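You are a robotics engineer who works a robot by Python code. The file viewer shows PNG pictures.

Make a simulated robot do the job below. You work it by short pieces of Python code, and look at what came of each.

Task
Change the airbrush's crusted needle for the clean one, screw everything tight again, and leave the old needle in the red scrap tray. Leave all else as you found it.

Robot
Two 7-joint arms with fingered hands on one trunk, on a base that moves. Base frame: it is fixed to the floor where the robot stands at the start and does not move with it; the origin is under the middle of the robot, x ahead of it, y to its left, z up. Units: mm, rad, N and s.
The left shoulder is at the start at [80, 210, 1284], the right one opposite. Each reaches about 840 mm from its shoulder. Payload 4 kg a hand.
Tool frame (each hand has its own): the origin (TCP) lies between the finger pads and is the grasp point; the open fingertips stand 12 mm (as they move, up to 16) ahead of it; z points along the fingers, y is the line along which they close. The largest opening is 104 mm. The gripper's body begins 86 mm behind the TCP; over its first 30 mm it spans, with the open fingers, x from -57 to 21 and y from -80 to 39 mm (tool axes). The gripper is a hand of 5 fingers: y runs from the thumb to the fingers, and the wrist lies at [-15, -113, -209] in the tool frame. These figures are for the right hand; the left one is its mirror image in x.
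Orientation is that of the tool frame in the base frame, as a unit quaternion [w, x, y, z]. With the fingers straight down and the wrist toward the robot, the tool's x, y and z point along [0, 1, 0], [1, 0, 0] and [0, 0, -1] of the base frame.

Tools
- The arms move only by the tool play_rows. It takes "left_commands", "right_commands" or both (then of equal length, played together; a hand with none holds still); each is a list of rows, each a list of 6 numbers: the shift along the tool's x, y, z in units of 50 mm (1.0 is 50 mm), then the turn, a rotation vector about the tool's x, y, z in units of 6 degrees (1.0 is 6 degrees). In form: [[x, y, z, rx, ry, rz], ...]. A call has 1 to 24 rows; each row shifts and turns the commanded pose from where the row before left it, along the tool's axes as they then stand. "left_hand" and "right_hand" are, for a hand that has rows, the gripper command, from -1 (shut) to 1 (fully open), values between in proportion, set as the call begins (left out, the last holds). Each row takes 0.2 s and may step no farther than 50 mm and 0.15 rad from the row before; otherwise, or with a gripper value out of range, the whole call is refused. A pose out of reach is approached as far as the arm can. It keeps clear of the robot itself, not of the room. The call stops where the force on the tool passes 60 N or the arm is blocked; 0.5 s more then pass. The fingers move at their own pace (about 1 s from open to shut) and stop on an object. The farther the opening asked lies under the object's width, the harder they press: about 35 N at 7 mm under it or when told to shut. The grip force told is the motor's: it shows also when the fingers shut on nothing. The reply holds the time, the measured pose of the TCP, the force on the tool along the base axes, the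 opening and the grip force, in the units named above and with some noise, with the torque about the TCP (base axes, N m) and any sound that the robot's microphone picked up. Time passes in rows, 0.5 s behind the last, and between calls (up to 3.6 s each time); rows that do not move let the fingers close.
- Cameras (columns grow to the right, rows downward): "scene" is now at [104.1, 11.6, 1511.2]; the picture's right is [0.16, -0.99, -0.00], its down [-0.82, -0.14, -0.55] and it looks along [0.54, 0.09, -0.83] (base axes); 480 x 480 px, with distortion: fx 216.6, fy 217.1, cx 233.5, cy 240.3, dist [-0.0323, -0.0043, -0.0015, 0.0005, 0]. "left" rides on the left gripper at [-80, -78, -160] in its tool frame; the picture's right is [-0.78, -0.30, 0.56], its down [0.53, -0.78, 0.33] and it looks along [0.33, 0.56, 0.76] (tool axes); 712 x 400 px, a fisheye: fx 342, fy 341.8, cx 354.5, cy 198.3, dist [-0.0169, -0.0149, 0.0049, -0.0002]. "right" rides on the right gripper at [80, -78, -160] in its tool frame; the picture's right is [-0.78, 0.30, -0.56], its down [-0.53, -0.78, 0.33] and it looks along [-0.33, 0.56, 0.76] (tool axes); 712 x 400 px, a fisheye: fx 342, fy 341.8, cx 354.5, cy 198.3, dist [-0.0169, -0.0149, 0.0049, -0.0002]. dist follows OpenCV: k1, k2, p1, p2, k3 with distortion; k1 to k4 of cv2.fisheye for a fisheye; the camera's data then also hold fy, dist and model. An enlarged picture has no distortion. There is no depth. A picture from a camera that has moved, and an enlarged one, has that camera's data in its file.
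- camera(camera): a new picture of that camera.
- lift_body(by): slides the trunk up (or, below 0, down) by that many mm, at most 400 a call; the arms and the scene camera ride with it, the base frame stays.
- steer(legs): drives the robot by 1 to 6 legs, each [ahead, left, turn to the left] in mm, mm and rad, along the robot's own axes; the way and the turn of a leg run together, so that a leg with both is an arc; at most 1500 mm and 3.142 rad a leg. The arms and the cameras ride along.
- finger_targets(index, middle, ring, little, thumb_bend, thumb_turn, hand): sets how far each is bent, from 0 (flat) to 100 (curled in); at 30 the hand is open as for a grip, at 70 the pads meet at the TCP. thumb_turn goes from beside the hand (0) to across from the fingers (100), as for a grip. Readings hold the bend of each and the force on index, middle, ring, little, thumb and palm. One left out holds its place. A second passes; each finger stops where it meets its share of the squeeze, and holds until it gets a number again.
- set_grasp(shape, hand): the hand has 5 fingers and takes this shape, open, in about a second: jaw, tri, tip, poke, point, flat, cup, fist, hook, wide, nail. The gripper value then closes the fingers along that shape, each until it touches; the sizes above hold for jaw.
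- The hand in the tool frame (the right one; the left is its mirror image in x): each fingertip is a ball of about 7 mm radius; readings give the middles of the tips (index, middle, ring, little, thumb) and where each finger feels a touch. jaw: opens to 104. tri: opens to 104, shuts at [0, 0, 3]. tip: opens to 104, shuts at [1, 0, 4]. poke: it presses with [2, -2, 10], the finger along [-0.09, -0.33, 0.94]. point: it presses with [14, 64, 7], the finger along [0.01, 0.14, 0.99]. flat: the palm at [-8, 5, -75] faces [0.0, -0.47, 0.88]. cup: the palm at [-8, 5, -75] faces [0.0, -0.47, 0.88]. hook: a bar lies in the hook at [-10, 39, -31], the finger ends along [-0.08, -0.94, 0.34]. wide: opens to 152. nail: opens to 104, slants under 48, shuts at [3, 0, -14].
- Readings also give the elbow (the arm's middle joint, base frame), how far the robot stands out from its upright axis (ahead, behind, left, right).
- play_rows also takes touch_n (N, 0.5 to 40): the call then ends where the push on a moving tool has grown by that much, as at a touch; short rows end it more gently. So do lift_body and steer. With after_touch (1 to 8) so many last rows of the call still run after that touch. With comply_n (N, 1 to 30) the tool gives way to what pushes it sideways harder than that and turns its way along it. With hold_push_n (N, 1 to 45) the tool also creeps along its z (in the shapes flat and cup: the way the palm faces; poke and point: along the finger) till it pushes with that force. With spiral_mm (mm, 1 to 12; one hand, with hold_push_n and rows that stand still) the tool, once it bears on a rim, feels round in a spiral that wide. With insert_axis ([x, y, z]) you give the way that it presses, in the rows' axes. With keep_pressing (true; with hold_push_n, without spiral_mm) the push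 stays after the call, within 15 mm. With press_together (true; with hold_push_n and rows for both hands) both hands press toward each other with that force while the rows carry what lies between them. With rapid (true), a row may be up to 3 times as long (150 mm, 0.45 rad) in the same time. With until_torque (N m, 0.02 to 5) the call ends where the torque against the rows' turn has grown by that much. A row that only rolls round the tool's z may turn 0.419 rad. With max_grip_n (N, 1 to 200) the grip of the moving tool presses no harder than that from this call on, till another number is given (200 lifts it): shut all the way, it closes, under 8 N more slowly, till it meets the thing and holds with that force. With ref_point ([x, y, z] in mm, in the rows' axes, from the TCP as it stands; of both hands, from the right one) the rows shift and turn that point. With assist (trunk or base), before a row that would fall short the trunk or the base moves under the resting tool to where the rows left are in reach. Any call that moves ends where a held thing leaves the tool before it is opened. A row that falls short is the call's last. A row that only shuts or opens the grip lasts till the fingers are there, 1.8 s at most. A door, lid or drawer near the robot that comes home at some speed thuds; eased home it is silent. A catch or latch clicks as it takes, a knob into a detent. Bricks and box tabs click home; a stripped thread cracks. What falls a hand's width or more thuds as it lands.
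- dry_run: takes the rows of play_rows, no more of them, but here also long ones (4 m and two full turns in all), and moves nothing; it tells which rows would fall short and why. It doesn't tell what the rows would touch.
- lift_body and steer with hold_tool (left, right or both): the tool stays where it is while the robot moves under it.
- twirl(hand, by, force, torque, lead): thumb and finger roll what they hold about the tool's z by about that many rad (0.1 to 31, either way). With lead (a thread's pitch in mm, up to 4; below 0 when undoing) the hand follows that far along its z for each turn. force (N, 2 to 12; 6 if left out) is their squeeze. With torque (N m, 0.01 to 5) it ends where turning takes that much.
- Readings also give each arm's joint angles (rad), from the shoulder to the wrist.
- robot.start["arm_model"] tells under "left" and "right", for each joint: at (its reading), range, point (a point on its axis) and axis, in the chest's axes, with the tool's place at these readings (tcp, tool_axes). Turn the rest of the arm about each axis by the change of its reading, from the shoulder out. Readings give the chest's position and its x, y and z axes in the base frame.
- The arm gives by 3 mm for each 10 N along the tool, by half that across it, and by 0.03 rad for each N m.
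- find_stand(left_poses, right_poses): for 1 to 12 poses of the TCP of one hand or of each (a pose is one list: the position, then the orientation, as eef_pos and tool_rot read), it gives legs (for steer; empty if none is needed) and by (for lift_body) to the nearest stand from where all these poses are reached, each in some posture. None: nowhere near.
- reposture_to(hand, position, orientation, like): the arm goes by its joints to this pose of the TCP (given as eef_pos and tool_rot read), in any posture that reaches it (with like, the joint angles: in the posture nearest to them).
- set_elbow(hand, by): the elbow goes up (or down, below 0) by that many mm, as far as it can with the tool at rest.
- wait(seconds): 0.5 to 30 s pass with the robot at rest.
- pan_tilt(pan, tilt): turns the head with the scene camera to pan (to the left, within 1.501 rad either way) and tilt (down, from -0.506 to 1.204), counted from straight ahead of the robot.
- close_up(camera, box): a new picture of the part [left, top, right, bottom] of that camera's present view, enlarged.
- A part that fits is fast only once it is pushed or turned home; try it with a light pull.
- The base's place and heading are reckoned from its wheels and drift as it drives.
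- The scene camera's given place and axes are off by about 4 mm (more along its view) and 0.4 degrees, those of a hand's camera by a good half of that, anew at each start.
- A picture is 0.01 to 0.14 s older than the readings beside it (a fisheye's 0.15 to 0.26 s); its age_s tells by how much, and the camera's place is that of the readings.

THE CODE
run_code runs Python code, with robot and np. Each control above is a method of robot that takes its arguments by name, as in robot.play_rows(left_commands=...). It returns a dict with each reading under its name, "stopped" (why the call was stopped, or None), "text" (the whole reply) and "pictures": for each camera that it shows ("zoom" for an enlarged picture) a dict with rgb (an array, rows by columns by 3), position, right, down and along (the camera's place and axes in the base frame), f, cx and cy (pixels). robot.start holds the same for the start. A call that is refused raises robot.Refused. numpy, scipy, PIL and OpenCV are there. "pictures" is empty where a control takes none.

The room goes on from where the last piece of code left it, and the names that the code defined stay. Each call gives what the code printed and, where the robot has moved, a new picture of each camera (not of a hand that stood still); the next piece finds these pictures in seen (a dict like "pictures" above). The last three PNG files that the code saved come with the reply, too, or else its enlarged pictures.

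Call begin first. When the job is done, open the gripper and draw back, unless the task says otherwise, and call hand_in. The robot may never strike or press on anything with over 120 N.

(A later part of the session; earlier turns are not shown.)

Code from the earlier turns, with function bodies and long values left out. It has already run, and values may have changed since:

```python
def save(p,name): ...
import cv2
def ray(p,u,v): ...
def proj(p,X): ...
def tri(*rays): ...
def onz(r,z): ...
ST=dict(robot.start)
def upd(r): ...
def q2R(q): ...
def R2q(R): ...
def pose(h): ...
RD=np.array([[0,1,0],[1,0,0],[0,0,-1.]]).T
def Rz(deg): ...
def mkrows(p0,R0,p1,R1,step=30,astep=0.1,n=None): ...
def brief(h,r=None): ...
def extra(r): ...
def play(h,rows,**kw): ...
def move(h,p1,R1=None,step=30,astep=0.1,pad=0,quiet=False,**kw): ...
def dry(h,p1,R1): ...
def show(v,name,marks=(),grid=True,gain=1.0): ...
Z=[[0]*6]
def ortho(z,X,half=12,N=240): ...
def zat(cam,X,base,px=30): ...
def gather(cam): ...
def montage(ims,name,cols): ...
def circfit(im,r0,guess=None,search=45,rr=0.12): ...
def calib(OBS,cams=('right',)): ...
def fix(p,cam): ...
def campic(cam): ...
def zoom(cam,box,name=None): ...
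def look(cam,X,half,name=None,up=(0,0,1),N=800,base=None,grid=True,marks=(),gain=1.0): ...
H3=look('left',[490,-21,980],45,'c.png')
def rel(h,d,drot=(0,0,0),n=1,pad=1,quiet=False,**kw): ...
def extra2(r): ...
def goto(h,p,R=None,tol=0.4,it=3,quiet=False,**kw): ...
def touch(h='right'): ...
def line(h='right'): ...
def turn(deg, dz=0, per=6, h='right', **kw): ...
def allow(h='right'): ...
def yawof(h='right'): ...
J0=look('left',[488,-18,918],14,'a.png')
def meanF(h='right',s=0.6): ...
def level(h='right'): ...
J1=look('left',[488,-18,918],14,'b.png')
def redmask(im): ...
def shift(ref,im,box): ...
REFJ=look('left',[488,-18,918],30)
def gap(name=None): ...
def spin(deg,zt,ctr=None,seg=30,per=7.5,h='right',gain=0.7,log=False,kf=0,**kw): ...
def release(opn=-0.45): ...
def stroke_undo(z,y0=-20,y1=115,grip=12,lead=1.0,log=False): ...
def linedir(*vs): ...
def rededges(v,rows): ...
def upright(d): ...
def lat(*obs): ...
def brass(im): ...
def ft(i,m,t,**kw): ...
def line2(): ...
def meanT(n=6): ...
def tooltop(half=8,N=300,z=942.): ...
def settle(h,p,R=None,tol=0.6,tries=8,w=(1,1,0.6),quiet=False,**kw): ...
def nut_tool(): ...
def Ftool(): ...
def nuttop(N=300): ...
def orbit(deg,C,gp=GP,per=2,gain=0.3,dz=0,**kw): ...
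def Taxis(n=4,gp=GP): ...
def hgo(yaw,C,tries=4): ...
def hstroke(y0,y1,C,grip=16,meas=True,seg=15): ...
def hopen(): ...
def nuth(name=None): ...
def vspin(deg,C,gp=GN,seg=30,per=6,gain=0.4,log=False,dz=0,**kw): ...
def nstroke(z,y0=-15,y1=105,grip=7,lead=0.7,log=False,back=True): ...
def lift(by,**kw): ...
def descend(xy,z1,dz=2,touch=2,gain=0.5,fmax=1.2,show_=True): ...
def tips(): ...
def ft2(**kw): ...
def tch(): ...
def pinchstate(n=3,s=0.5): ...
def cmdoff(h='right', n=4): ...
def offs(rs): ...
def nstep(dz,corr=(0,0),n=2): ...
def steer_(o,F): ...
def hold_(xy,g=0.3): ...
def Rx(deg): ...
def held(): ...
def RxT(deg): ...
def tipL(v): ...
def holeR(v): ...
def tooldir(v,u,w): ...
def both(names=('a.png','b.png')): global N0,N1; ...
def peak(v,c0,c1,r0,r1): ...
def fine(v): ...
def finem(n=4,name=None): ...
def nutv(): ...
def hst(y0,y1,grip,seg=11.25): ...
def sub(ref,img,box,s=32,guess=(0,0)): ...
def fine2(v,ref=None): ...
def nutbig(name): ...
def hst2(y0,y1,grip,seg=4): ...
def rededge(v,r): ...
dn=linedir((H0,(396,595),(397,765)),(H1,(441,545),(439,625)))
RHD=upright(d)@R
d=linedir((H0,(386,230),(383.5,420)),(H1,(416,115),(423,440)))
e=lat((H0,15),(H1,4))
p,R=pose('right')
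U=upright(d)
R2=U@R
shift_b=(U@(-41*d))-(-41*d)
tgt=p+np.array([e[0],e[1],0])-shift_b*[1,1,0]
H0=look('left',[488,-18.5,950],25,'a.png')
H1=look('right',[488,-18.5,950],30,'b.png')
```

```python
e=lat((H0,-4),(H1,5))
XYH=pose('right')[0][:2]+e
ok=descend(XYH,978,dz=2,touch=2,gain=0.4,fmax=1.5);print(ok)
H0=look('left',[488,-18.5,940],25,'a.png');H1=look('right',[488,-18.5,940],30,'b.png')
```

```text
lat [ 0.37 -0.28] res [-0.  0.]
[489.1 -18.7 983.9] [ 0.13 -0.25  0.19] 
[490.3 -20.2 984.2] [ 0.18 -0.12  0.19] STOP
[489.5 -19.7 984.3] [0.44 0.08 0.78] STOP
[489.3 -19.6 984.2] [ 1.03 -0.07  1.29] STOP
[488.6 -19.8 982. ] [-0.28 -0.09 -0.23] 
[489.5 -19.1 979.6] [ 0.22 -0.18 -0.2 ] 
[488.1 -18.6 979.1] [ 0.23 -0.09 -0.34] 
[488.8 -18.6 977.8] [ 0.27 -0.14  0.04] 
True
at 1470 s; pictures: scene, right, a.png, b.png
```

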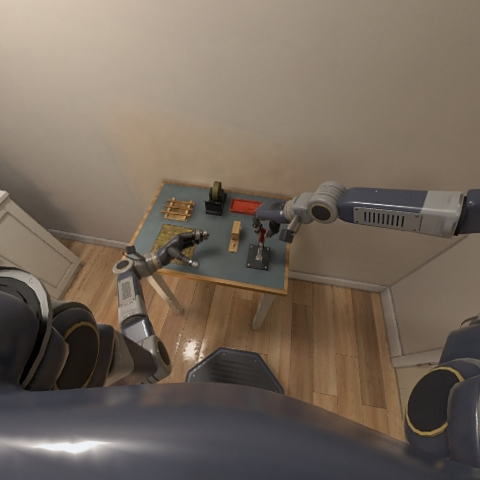

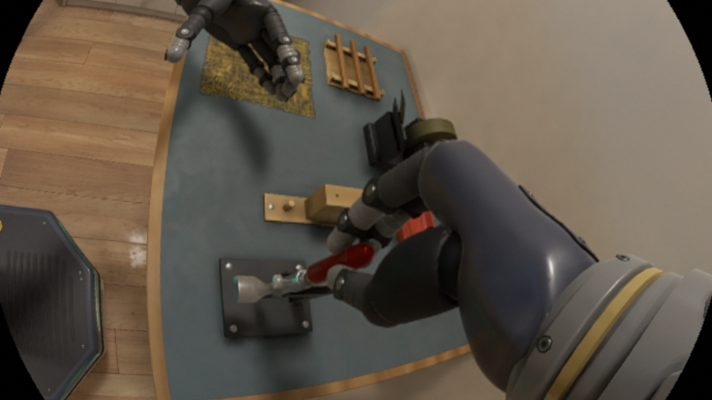

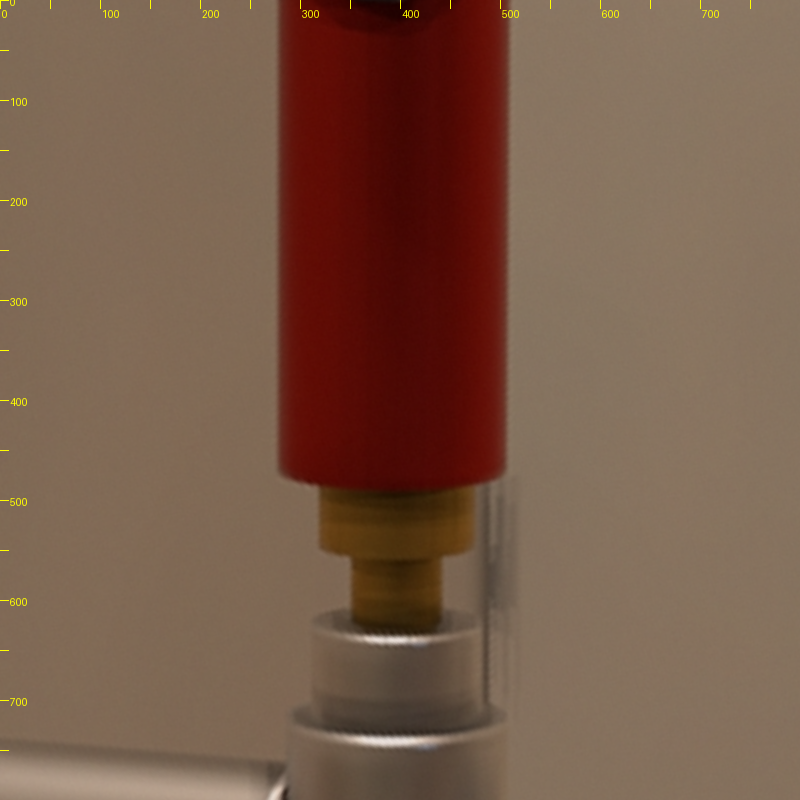

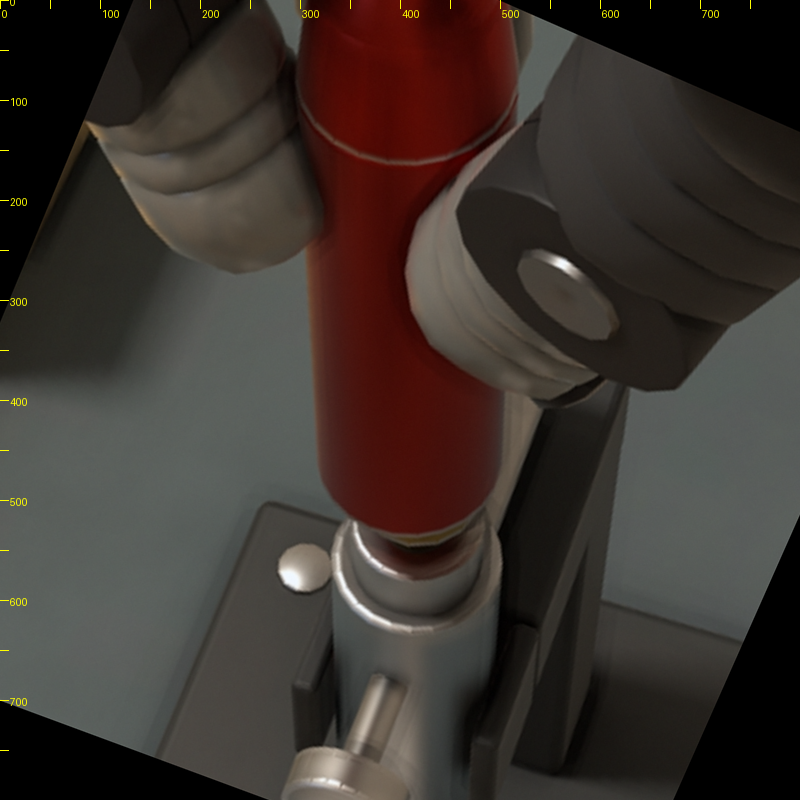

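```python
XYH=np.array([488.7,-19.0])
ok=descend(XYH,964.5,dz=2,touch=2.5,gain=0.3,fmax=1.5);print(ok)
print(gap('a.png'));H1=look('right',[488,-18.5,935],30,'b.png')
```

```text
[489.3 -18.3 976.8] [ 0.38  0.23 -0.16] 
[489.1 -18.3 973.6] [ 0.21 -0.3   0.08] 
[489.2 -19.8 971.7] [ 0.07  0.1  -0.28] 
[488.7 -18.5 968.9] [-0.13  0.26 -0.11] 
[488.5 -19.4 968.4] [-0.02 -0.05  0.88] 
[488.6 -19.4 968.1] [-0.73  0.33  1.88] STOP
False
6.98
at 1478 s; pictures: scene, right, a.png, b.png
```

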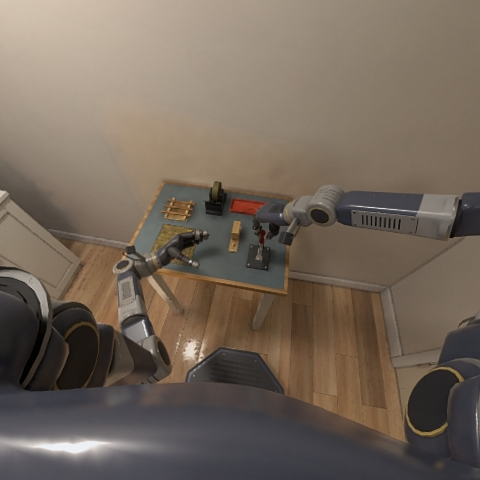

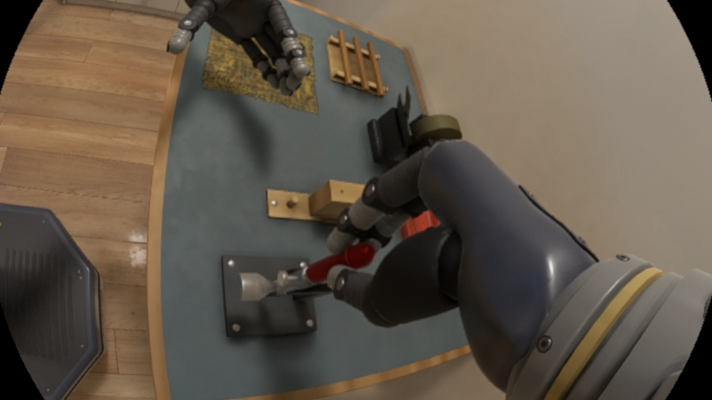

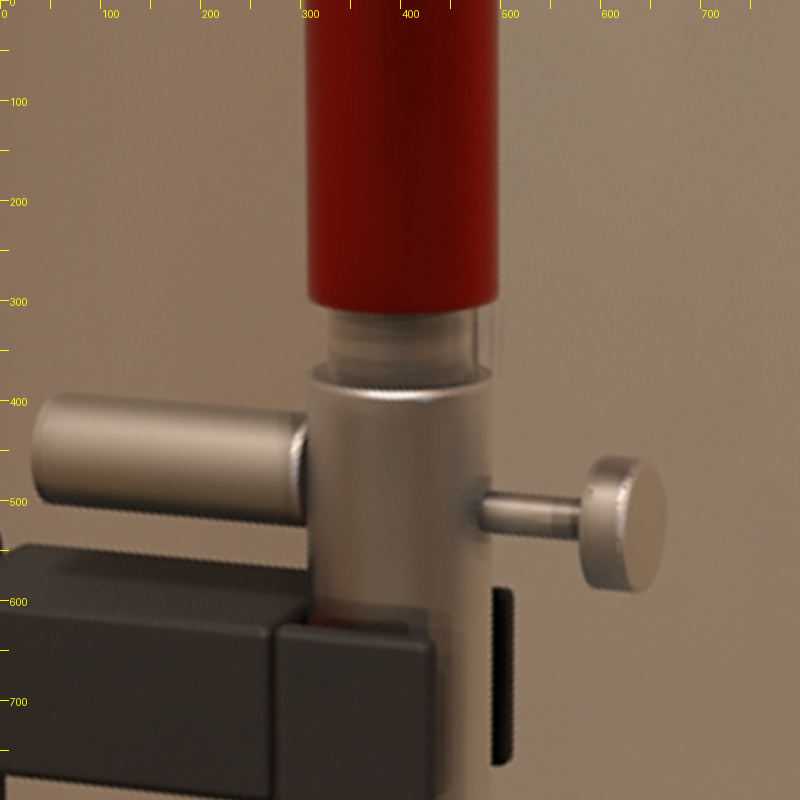

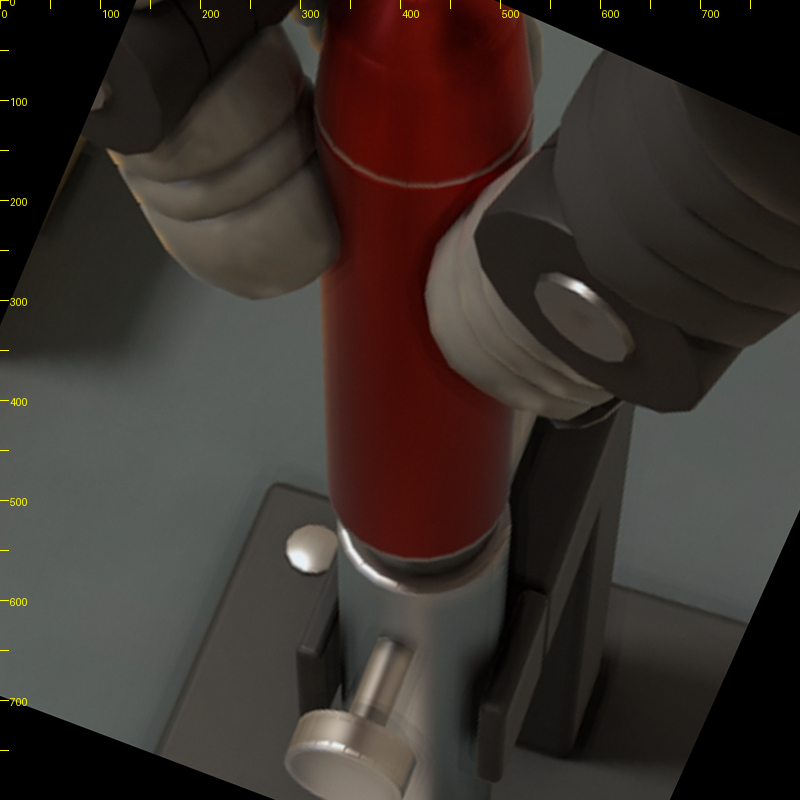

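```python
e=lat((dict(right=np.array([-0.94,-0.34]),mmpp=0.075),-2.5),(H1,5))
rel('right',[e[0]*1.3,e[1]*1.3,0],n=2,pad=1,quiet=True);print(pose('right')[0],meanF(),gap())
for i in range(3):
    if gap()<4.4: break
    rel('right',[0,0,-1],n=2,pad=1,quiet=True,touch_n=3);f=meanF();print(pose('right')[0],f,gap())
    if f[2]>3: break
print(gap('a.png'));H1=look('right',[488,-18.5,935],30,'b.png')
```

```text
lat [ 0.31 -0.3 ] res [ 0. -0.]
[488.6 -19.4 968.1] [0.28 0.17 1.78] 6.98
[490.  -19.9 966.1] [-1.02  0.64 -2.14] 4.28
4.28
at 1481 s; pictures: scene, a.png, b.png
```

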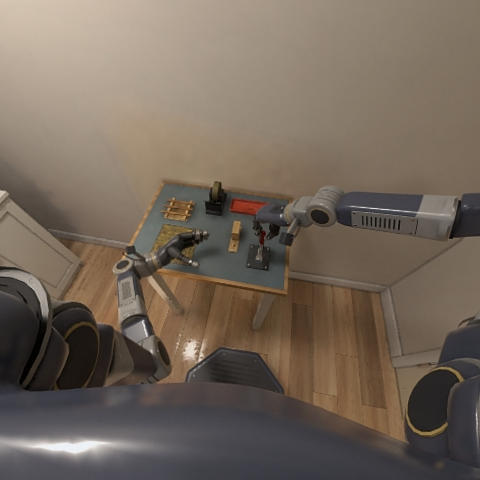

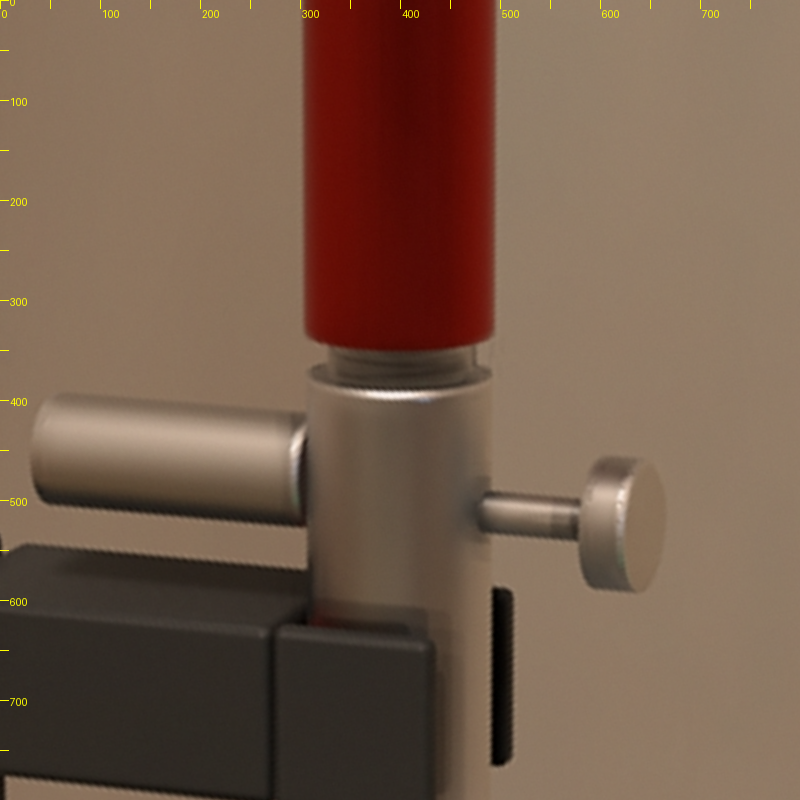

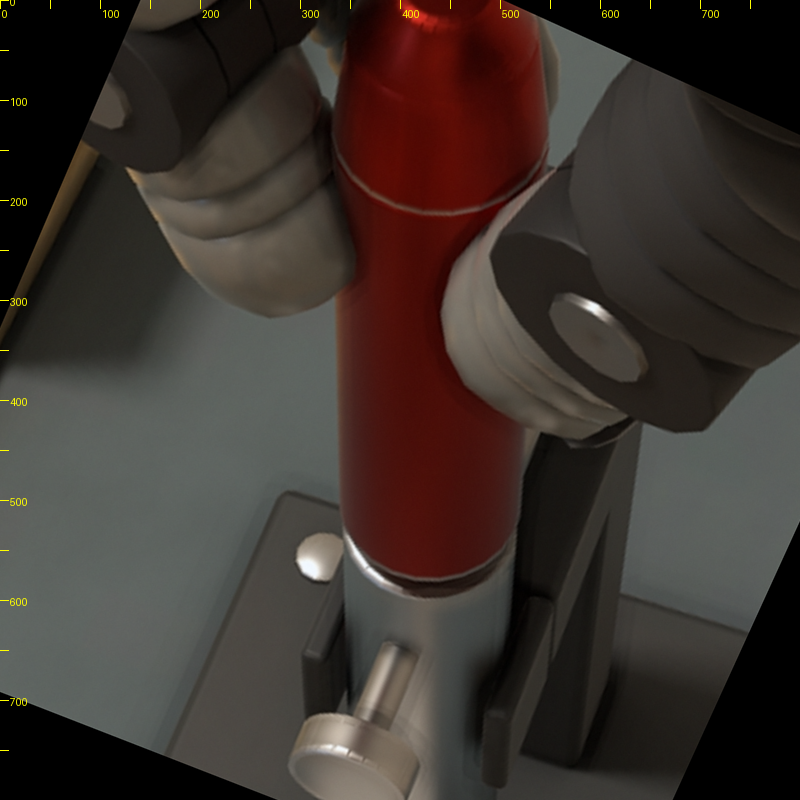

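```python
AX=np.array([489.2,-18.9])
spin(-78,965.0,kf=0.25,seg=20,log=True)
release(-0.45);upd(robot.wait(seconds=0.5))
print(gap('a.png'))
```

```text
t1482 [490.2 -19.8 965.6] [ 0.74 -2.4  40.3 ] F [0.5, 0.3, 1.2] T [0.04, 0.0, -0.01] op 6.0 ff [7.5, 7.2, 10.0] [' [[5.8, 5.4, 2.9], [-5.6, 5.7, 5.3], -, -, [-0.3, -6.2, 2.6]]'] 
t1483 [488.9 -19.1 965.4] [ 0.65 -2.93 21.03] F [-0.5, 2.0, 1.8] T [-0.03, -0.01, 0.03] op 6.8 ff [5.6, 4.5, 7.0] [' [[5.0, 4.9, 3.0], [-6.5, 5.5, 3.8], -, -, [0.2, -5.7, 2.4]]'] 
t1484 [488.5 -19.2 965.2] [ 0.08 -2.84  1.3 ] F [0.6, 2.5, 1.7] T [0.01, 0.0, 0.02] op 6.5 ff [7.2, 6.6, 8.9] [' [[4.8, 4.9, 3.5], [-4.7, 4.6, 4.5], -, -, [-0.1, -6.6, 2.7]]'] 
t1485 [488.5 -18.9 965.4] [ -0.49  -2.61 -17.75] F [1.9, 0.3, -0.3] T [0.0, -0.03, 0.01] op 6.3 ff [6.2, 5.6, 6.5] [' [[4.7, 4.8, 2.7], [-4.7, 5.0, 3.8], -, -, [0.8, -4.7, 3.2]]'] 
4.05
at 1487 s; pictures: scene, right, a.png
```

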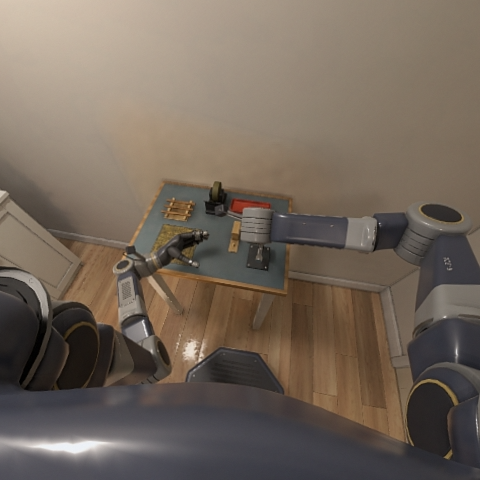

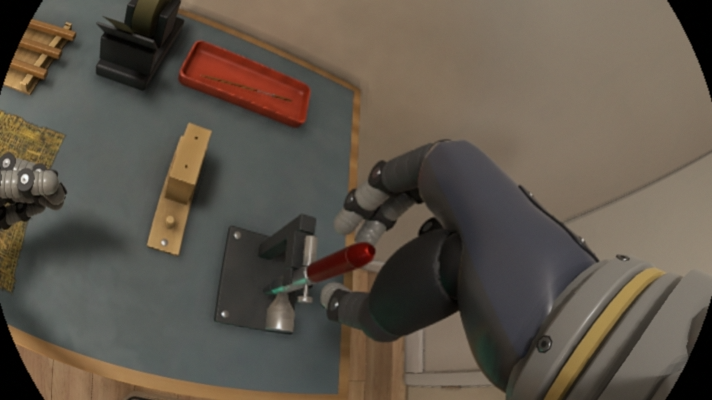

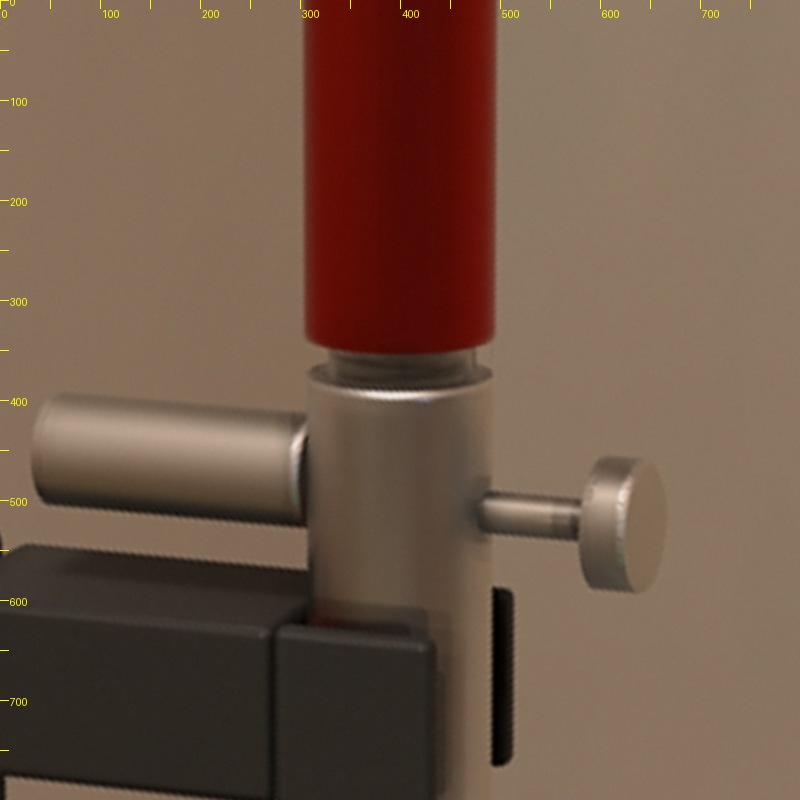

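```python
def stroke_on(z,y0=112,y1=-20,grip=12,log=False):
    if abs(yawof()-y0)>3: spin(y0-yawof(),z,seg=45,per=8)
    settle('right',[AX[0],AX[1],z],level(),tol=0.8,tries=3,quiet=True)
    play('right',Z*7,right_hand=-1,max_grip_n=grip)
    spin(y1-y0,z+(y1-y0)/360,kf=0.25,log=log)
    if not log: line()
    release(-0.45);upd(robot.wait(seconds=0.5))
g=4.05
for i in range(6):
    stroke_on(961.0+g)
    g2=gap('a.png');print('gap',g2)
    if g-g2<0.15: g=g2;break
    g=g2
```

```text
t1504 [490.7 -18.6 964.1] [ -0.33   0.   -20.2 ] F [-0.4, -1.3, 2.1] T [0.0, -0.04, 0.04] op 4.3 ff [6.5, 10.4, 11.4] [' [[6.2, 3.6, 4.4], [-5.3, 4.6, 7.2], -, -, [0.0, -6.7, 3.2]]'] 
gap 3.6
t1522 [488.9 -19.6 964.7] [ -0.24   0.24 -20.2 ] F [0.4, 0.5, 0.1] T [-0.01, -0.01, 0.01] op 5.4 ff [5.1, 7.0, 6.6] [' [[6.4, 4.9, 4.3], [-4.4, 5.6, 6.1], -, -, [1.0, -5.9, 2.0]]'] 
gap 3.22
t1540 [488.1 -17.7 964.4] [  0.08  -0.24 -19.7 ] F [2.7, 2.1, 0.8] T [0.01, -0.02, 0.02] op 6.0 ff [6.9, 4.7, 7.5] [' [[6.1, 3.7, 3.9], [-6.5, 4.2, 4.5], -, -, [0.7, -5.8, 1.7]]'] 
gap 2.85
t1559 [489.4 -18.3 964. ] [ -0.08  -0.08 -20.2 ] F [-0.7, 2.4, -3.3] T [0.04, 0.0, 0.03] op 5.7 ff [6.3, 5.3, 9.7] [' [[4.5, 5.1, 3.6], [-5.8, 4.8, 3.7], -, -, [-1.0, -6.0, 2.6]]'] 
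gap 2.48
t1578 [486.3 -17.3 964. ] [ -0.33   0.33 -20.2 ] F [0.9, 3.3, -1.6] T [0.04, -0.02, -0.01] op 4.7 ff [6.6, 3.8, 7.8] [' [[5.6, 5.0, 4.0], [-6.2, 6.1, 2.9], -, -, [0.1, -4.5, 2.9]]'] 
gap 2.1
t1595 [489.2 -18.2 961.5] [ -0.16   0.   -20.2 ] F [1.6, 1.4, 2.1] T [0.06, -0.03, 0.0] op 2.1 ff [8.3, 7.5, 11.3] [' [[6.3, 4.3, 5.1], [-4.3, 6.1, 5.7], -, -, [0.7, -6.0, 3.1]]'] 
gap 1.72
at 1597 s; pictures: scene, a.png
```

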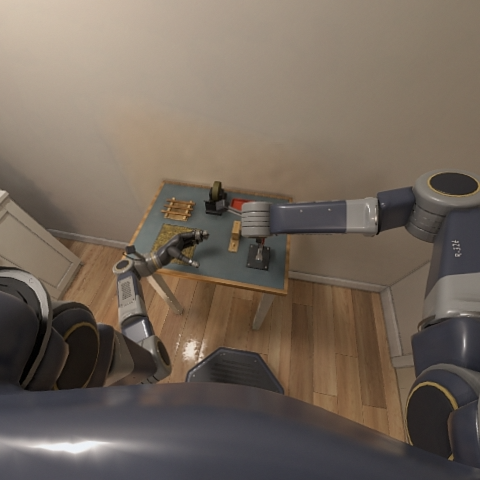

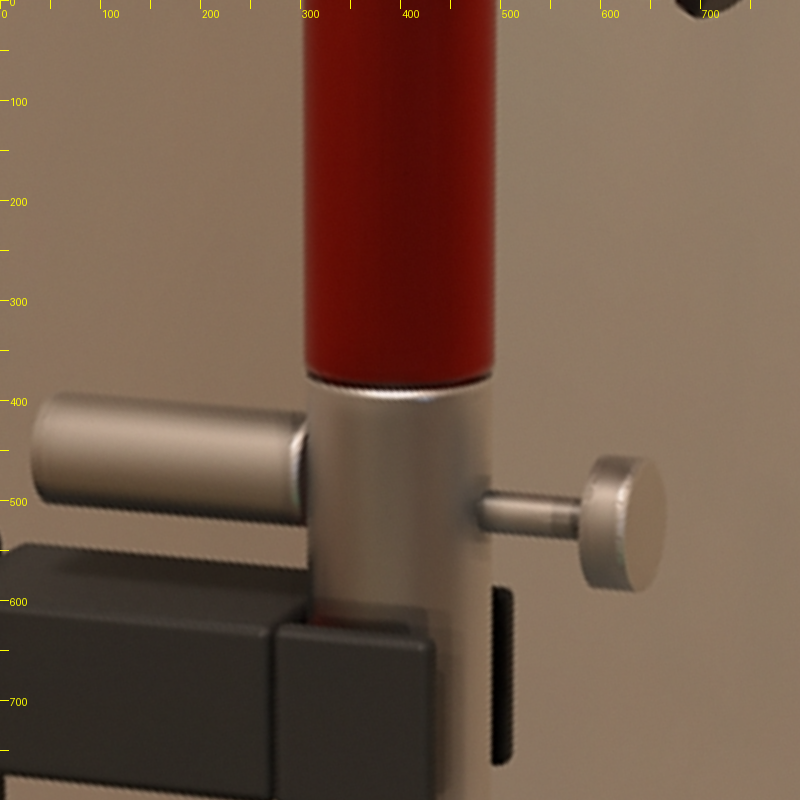

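```python
stroke_on(962.5);print('gap',gap())
def meas_stroke(z,y0,y1,grip,seg=10,tmax=0.11):
    if abs(yawof()-y0)>3: spin(y0-yawof(),z,seg=45,per=8)
    settle('right',[AX[0],AX[1],z],level(),tol=0.8,tries=3,quiet=True)
    T0=meanT(6)[1][2]
    play('right',Z*7,right_hand=-1,max_grip_n=12)
    if grip!=12: play('right',Z*3,max_grip_n=grip)
    line();print('T0',round(T0,3));hi=0
    for i in range(int(round((y0-y1)/seg))):
        spin(-seg,z,kf=0.2,per=4,gain=0.3)
        F,T=meanT(5);ff=ST['right_finger forces']
        print(round(yawof()),pose('right')[0],'Tz',round(T[2],3),'F',F,ff[0],ff[1],ff[4],'thumb',ST['right_fingertips'][4],'gap',gap())
        if T[2]-T0>tmax: break
    release(-0.45);upd(robot.wait(seconds=0.5))
meas_stroke(962.0,112,-8,13)
print(gap('a.png'));show(REFJ,'b.png')
```

```text
t1614 [488.  -17.9 963.1] [  0.08  -0.73 -19.95] F [0.4, 3.0, 2.1] T [-0.01, -0.05, 0.02] op 5.7 ff [7.8, 6.9, 10.7] [' [[5.1, 5.9, 3.6], [-5.6, 5.0, 4.7], -, -, [-0.5, -5.0, 2.0]]'] 
gap 1.35
t1628 [489.2 -18.6 961. ] [ -0.48  -0.1  112.01] F [-0.3, -0.1, -0.2] T [0.01, -0.04, -0.01] op 7.1 ff [3.9, 5.3, 7.3] [' [[3.8, 4.6, 2.8], [-6.4, 4.0, 3.6], -, -, [-0.3, -6.9, 2.1]]'] 
T0 0.01
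102 [490. -19. 962.] Tz 0.018 F [-1.23  0.65 -0.82] 2.9 5.8 6.5 thumb [-0.8, -11.9, 2.7] gap 1.43
92 [490.2 -19.1 963.6] Tz 0.012 F [ 1.67  0.61 -1.64] 4.7 10.9 10.1 thumb [-0.3, -12.1, 2.7] gap 1.43
82 [490.7 -18.9 963.4] Tz 0.014 F [ 2.47  0.22 -0.01] 4.9 12.8 10.7 thumb [0.2, -12.8, 3.1] gap 1.43
72 [490.9 -19.5 963.3] Tz 0.022 F [ 3.58 -0.02 -0.02] 8.0 14.1 10.6 thumb [0.0, -11.8, 2.0] gap 1.35
62 [491.  -19.6 961.6] Tz 0.064 F [ 2.44 -1.74  1.27] 7.2 10.9 11.8 thumb [-0.8, -12.7, 2.8] gap 1.35
52 [491.1 -19.9 962.1] Tz 0.102 F [ 2.52 -1.08  1.14] 6.4 9.6 12.2 thumb [0.4, -11.8, 3.4] gap 1.42
42 [491.7 -21.2 961.8] Tz 0.074 F [ 0.29 -3.78  2.5 ] 8.2 6.7 11.7 thumb [0.4, -11.7, 2.5] gap 1.35
32 [489.5 -22.5 960.9] Tz 0.036 F [-0.2  -3.15  2.22] 9.9 2.4 13.0 thumb [-1.2, -10.4, 2.1] gap 1.35
22 [489.4 -21.1 962.9] Tz 0.048 F [-2.72 -2.82  0.88] 9.9 2.2 12.3 thumb [0.5, -11.0, 1.4] gap 1.35
12 [489.9 -21.4 962.2] Tz 0.008 F [-2.54 -0.31 -0.01] 11.1 10.0 10.1 thumb [1.3, -12.4, 3.0] gap 1.43
2 [489.4 -21.2 962.1] Tz 0.02 F [-1.97  1.78  0.37] 10.1 7.2 9.6 thumb [0.2, -10.5, 2.2] gap 1.42
-8 [487.9 -19.6 960.9] Tz 0.048 F [-3.26  1.76 -0.09] 10.2 6.2 11.5 thumb [-1.3, -10.2, 1.5] gap 1.42
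1.42
at 1673 s; pictures: scene, right, a.png, b.png
```

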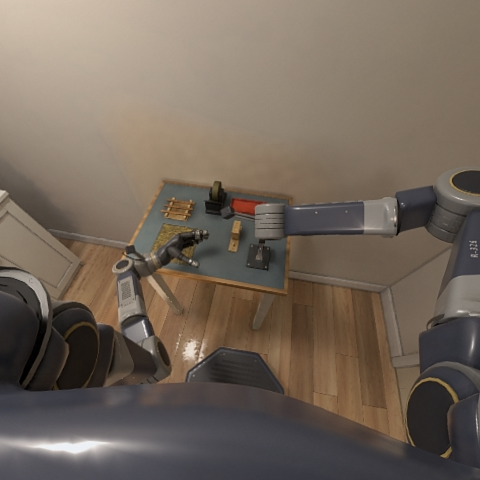

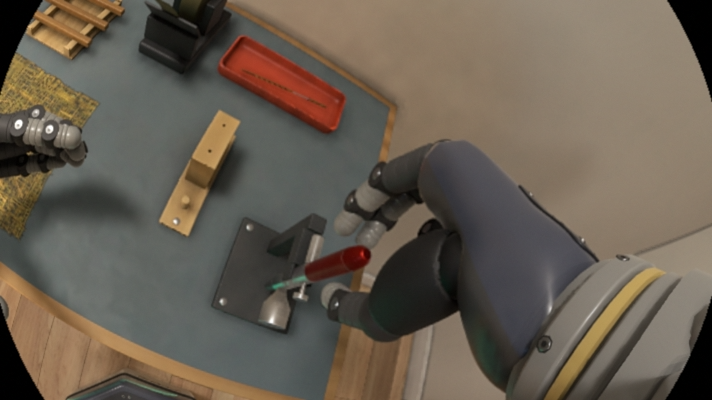

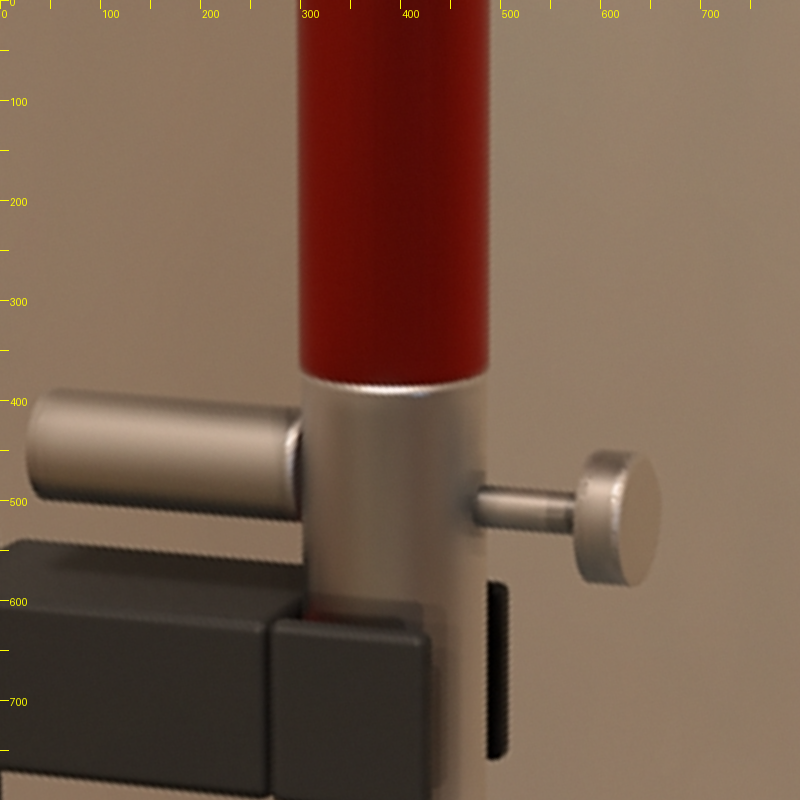

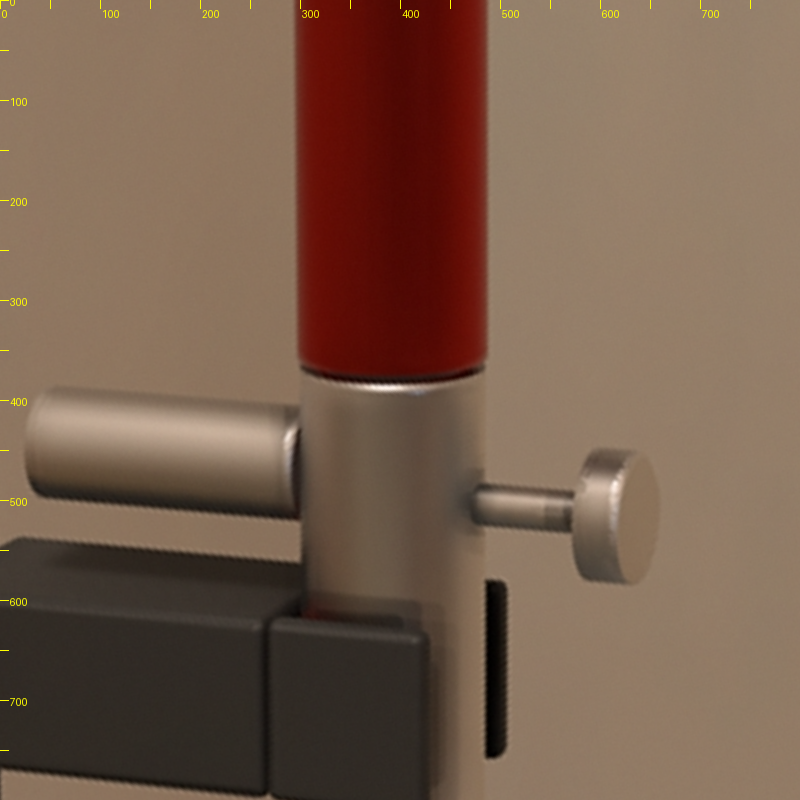

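```python
SOUNDS=[]
_upd=upd
def upd(r):
    for l in r.get('text','').split('\n'):
        if any(w in l.lower() for w in ('sound','heard','crack','click','thud')): SOUNDS.append((r.get('time'),l));print('SOUND',l)
    return _upd(r)
spin(75-yawof(),962,seg=45,per=8)
settle('right',[AX[0],AX[1],962],Rz(75)@RD,tol=0.7,tries=4);upd(robot.wait(seconds=0.5))
def hbig(name):
    X=np.array([488.3,-18.8,966]);v=look('right',X,10,name)
    d=v['position']-X;print('cam az',round(np.degrees(np.arctan2(d[1],d[0])),1));return v
W0=hbig('a.png')
def short(z,y0,y1,grip,seg=5,tmax=0.12):
    T0=meanT(8)[1][2]
    play('right',Z*7,right_hand=-1,max_grip_n=12)
    if grip!=12: play('right',Z*4,max_grip_n=grip)
    line();print('T0',round(T0,3))
    for i in range(int(round((y0-y1)/seg))):
        p,R=pose('right');play('right',mkrows(p,R,p,Rz(-seg)@R,n=2))
        F,T=meanT(5);ff=ST['right_finger forces']
        print(round(yawof()),pose('right')[0],'Tz',round(T[2],3),'F',F,ff[0],ff[1],ff[4],'thumb',ST['right_fingertips'][4])
        if T[2]-T0>tmax or np.linalg.norm(F)>12: break
    release(-0.45);upd(robot.wait(seconds=0.5))
short(962,75,45,16)
spin(75-yawof(),962,seg=45,per=8)
settle('right',[AX[0],AX[1],962],Rz(75)@RD,tol=0.7,tries=4);upd(robot.wait(seconds=0.5))
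W1=hbig('b.png')
```

```text
t1679 [488.7 -19.2 962.6] [-0.17 -0.35 75.29] F [0.7, 0.2, 1.0] T [0.02, -0.03, 0.02] op 30.6 ff [0.0, 0.0, 0.0] [] 
cam az -150.3
t1688 [489.1 -19.1 962.4] [-0.09 -0.44 75.18] F [0.6, 1.1, 0.1] T [0.02, -0.09, -0.06] op 6.2 ff [10.3, 13.6, 13.0] [' [[5.4, 4.7, 3.9], [-5.3, 6.2, 8.0], -, -, [0.3, -5.3, 1.8]]'] 
T0 -0.002
70 [489.  -19.2 962.6] Tz -0.024 F [ 1.86  1.14 -0.04] 9.1 13.3 13.1 thumb [0.3, -11.5, 2.4]
65 [488.5 -19.1 962.5] Tz 0.002 F [1.85 1.1  0.12] 8.1 9.7 12.3 thumb [0.3, -11.5, 2.4]
60 [489.2 -19.2 962.7] Tz 0.054 F [-0.42  0.78 -0.18] 9.2 7.8 12.2 thumb [1.6, -10.9, 1.7]
55 [488.2 -21.6 963.7] Tz 0.1 F [ 0.76 -0.93  0.01] 16.1 15.5 12.0 thumb [2.1, -9.4, 2.1]
50 [487.8 -21.4 964.3] Tz 0.084 F [ 0.42 -2.92  0.1 ] 18.5 17.4 12.1 thumb [-0.1, -8.4, 2.4]
45 [489.2 -22.2 964.5] Tz 0.074 F [-0.49 -2.68 -0.01] 14.7 15.9 11.9 thumb [-1.2, -10.0, 2.6]
t1714 [489.3 -19.3 961.2] [-0.26 -0.09 75.05] F [0.3, 0.1, -0.5] T [0.0, -0.02, 0.02] op 29.7 ff [0.0, 0.0, 0.0] [] 
cam az -150.3
at 1714 s; pictures: scene, right, a.png, b.png
```

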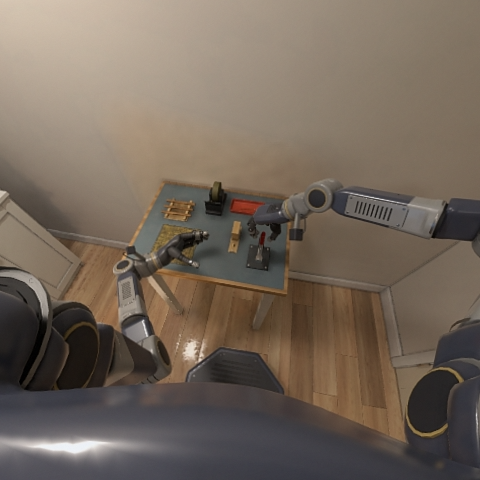

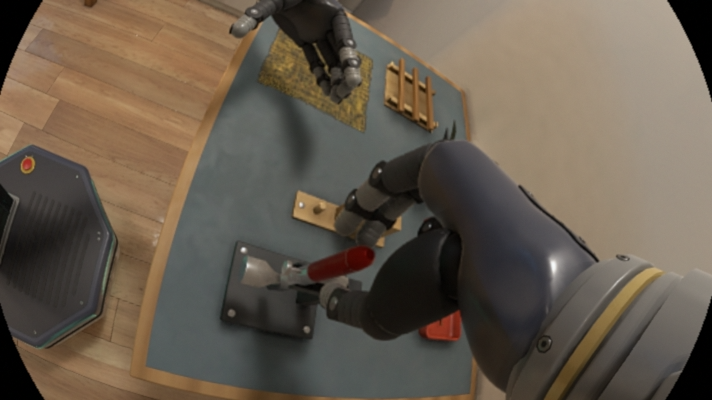

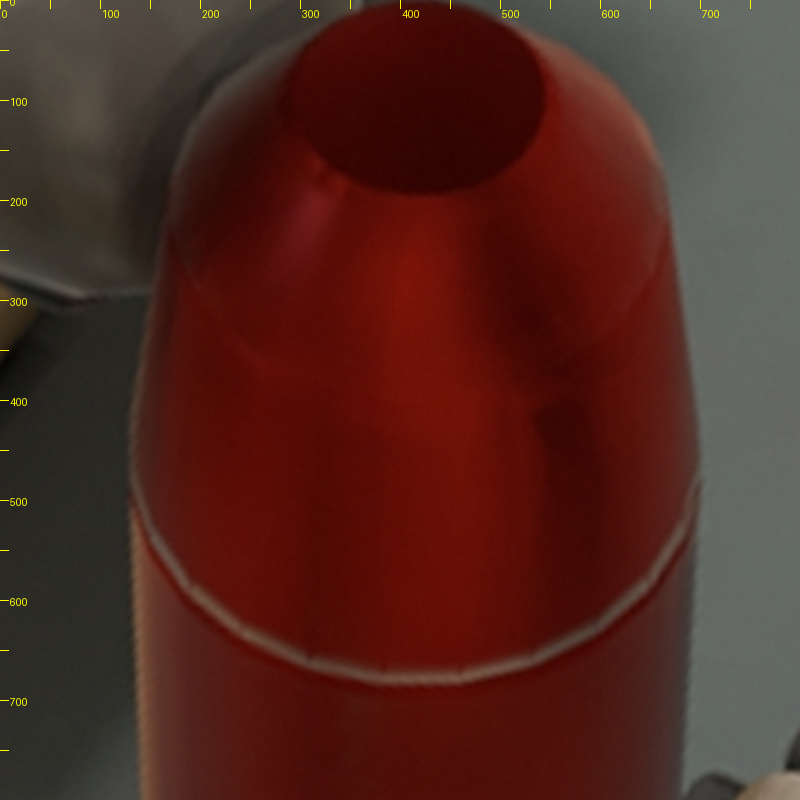

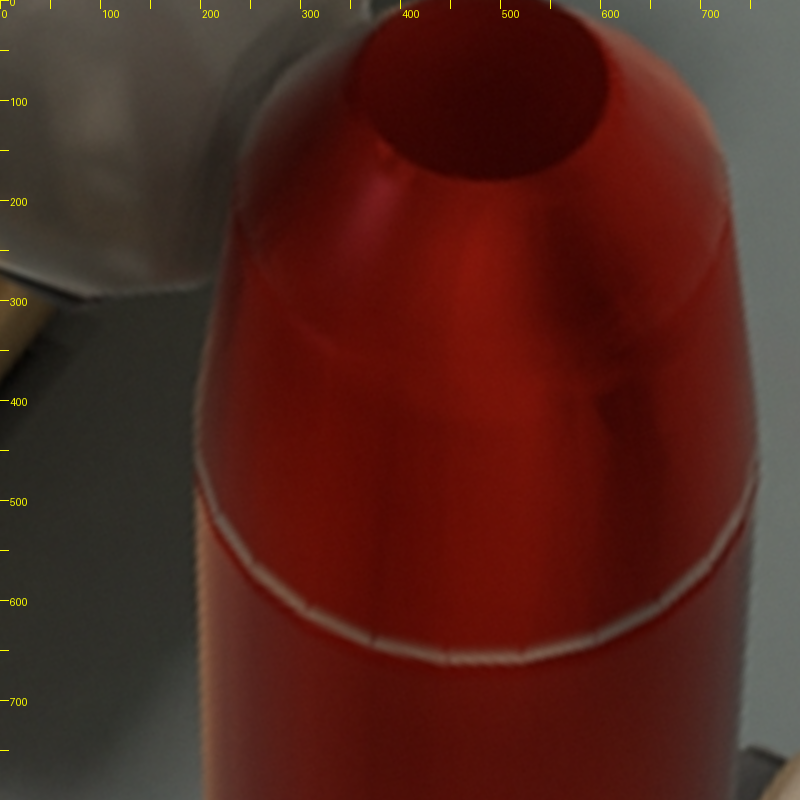

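```python
rel('right',[0,0,60],n=6,pad=2,quiet=True);line()
D=J0['mmpp']*J0['f'];X=J0['position']+D*J0['along'];print(X)
Jn=look('left',X,14)
D3=H3['mmpp']*H3['f'];X3=H3['position']+D3*H3['along'];print(X3,H3['mmpp']*400)
Hn=look('left',X3,H3['mmpp']*400)
montage([cv2.resize(v['rgb'],(600,600)) for v in (J0,J1,Jn)],'a.png',3)
montage([v['rgb'] for v in (H3,Hn)],'b.png',2);print(SOUNDS)
```

```text
t1716 [ 488.2  -19.2 1023.6] [ 0.35 -0.35 74.94] F [0.4, 0.1, -0.4] T [0.0, 0.01, -0.01] op 29.7 ff [0.1, 0.0, 0.1] [] 
[488. -18. 918.]
[490. -21. 980.] 45.0
[]
at 1716 s; pictures: scene, right, a.png, b.png
```

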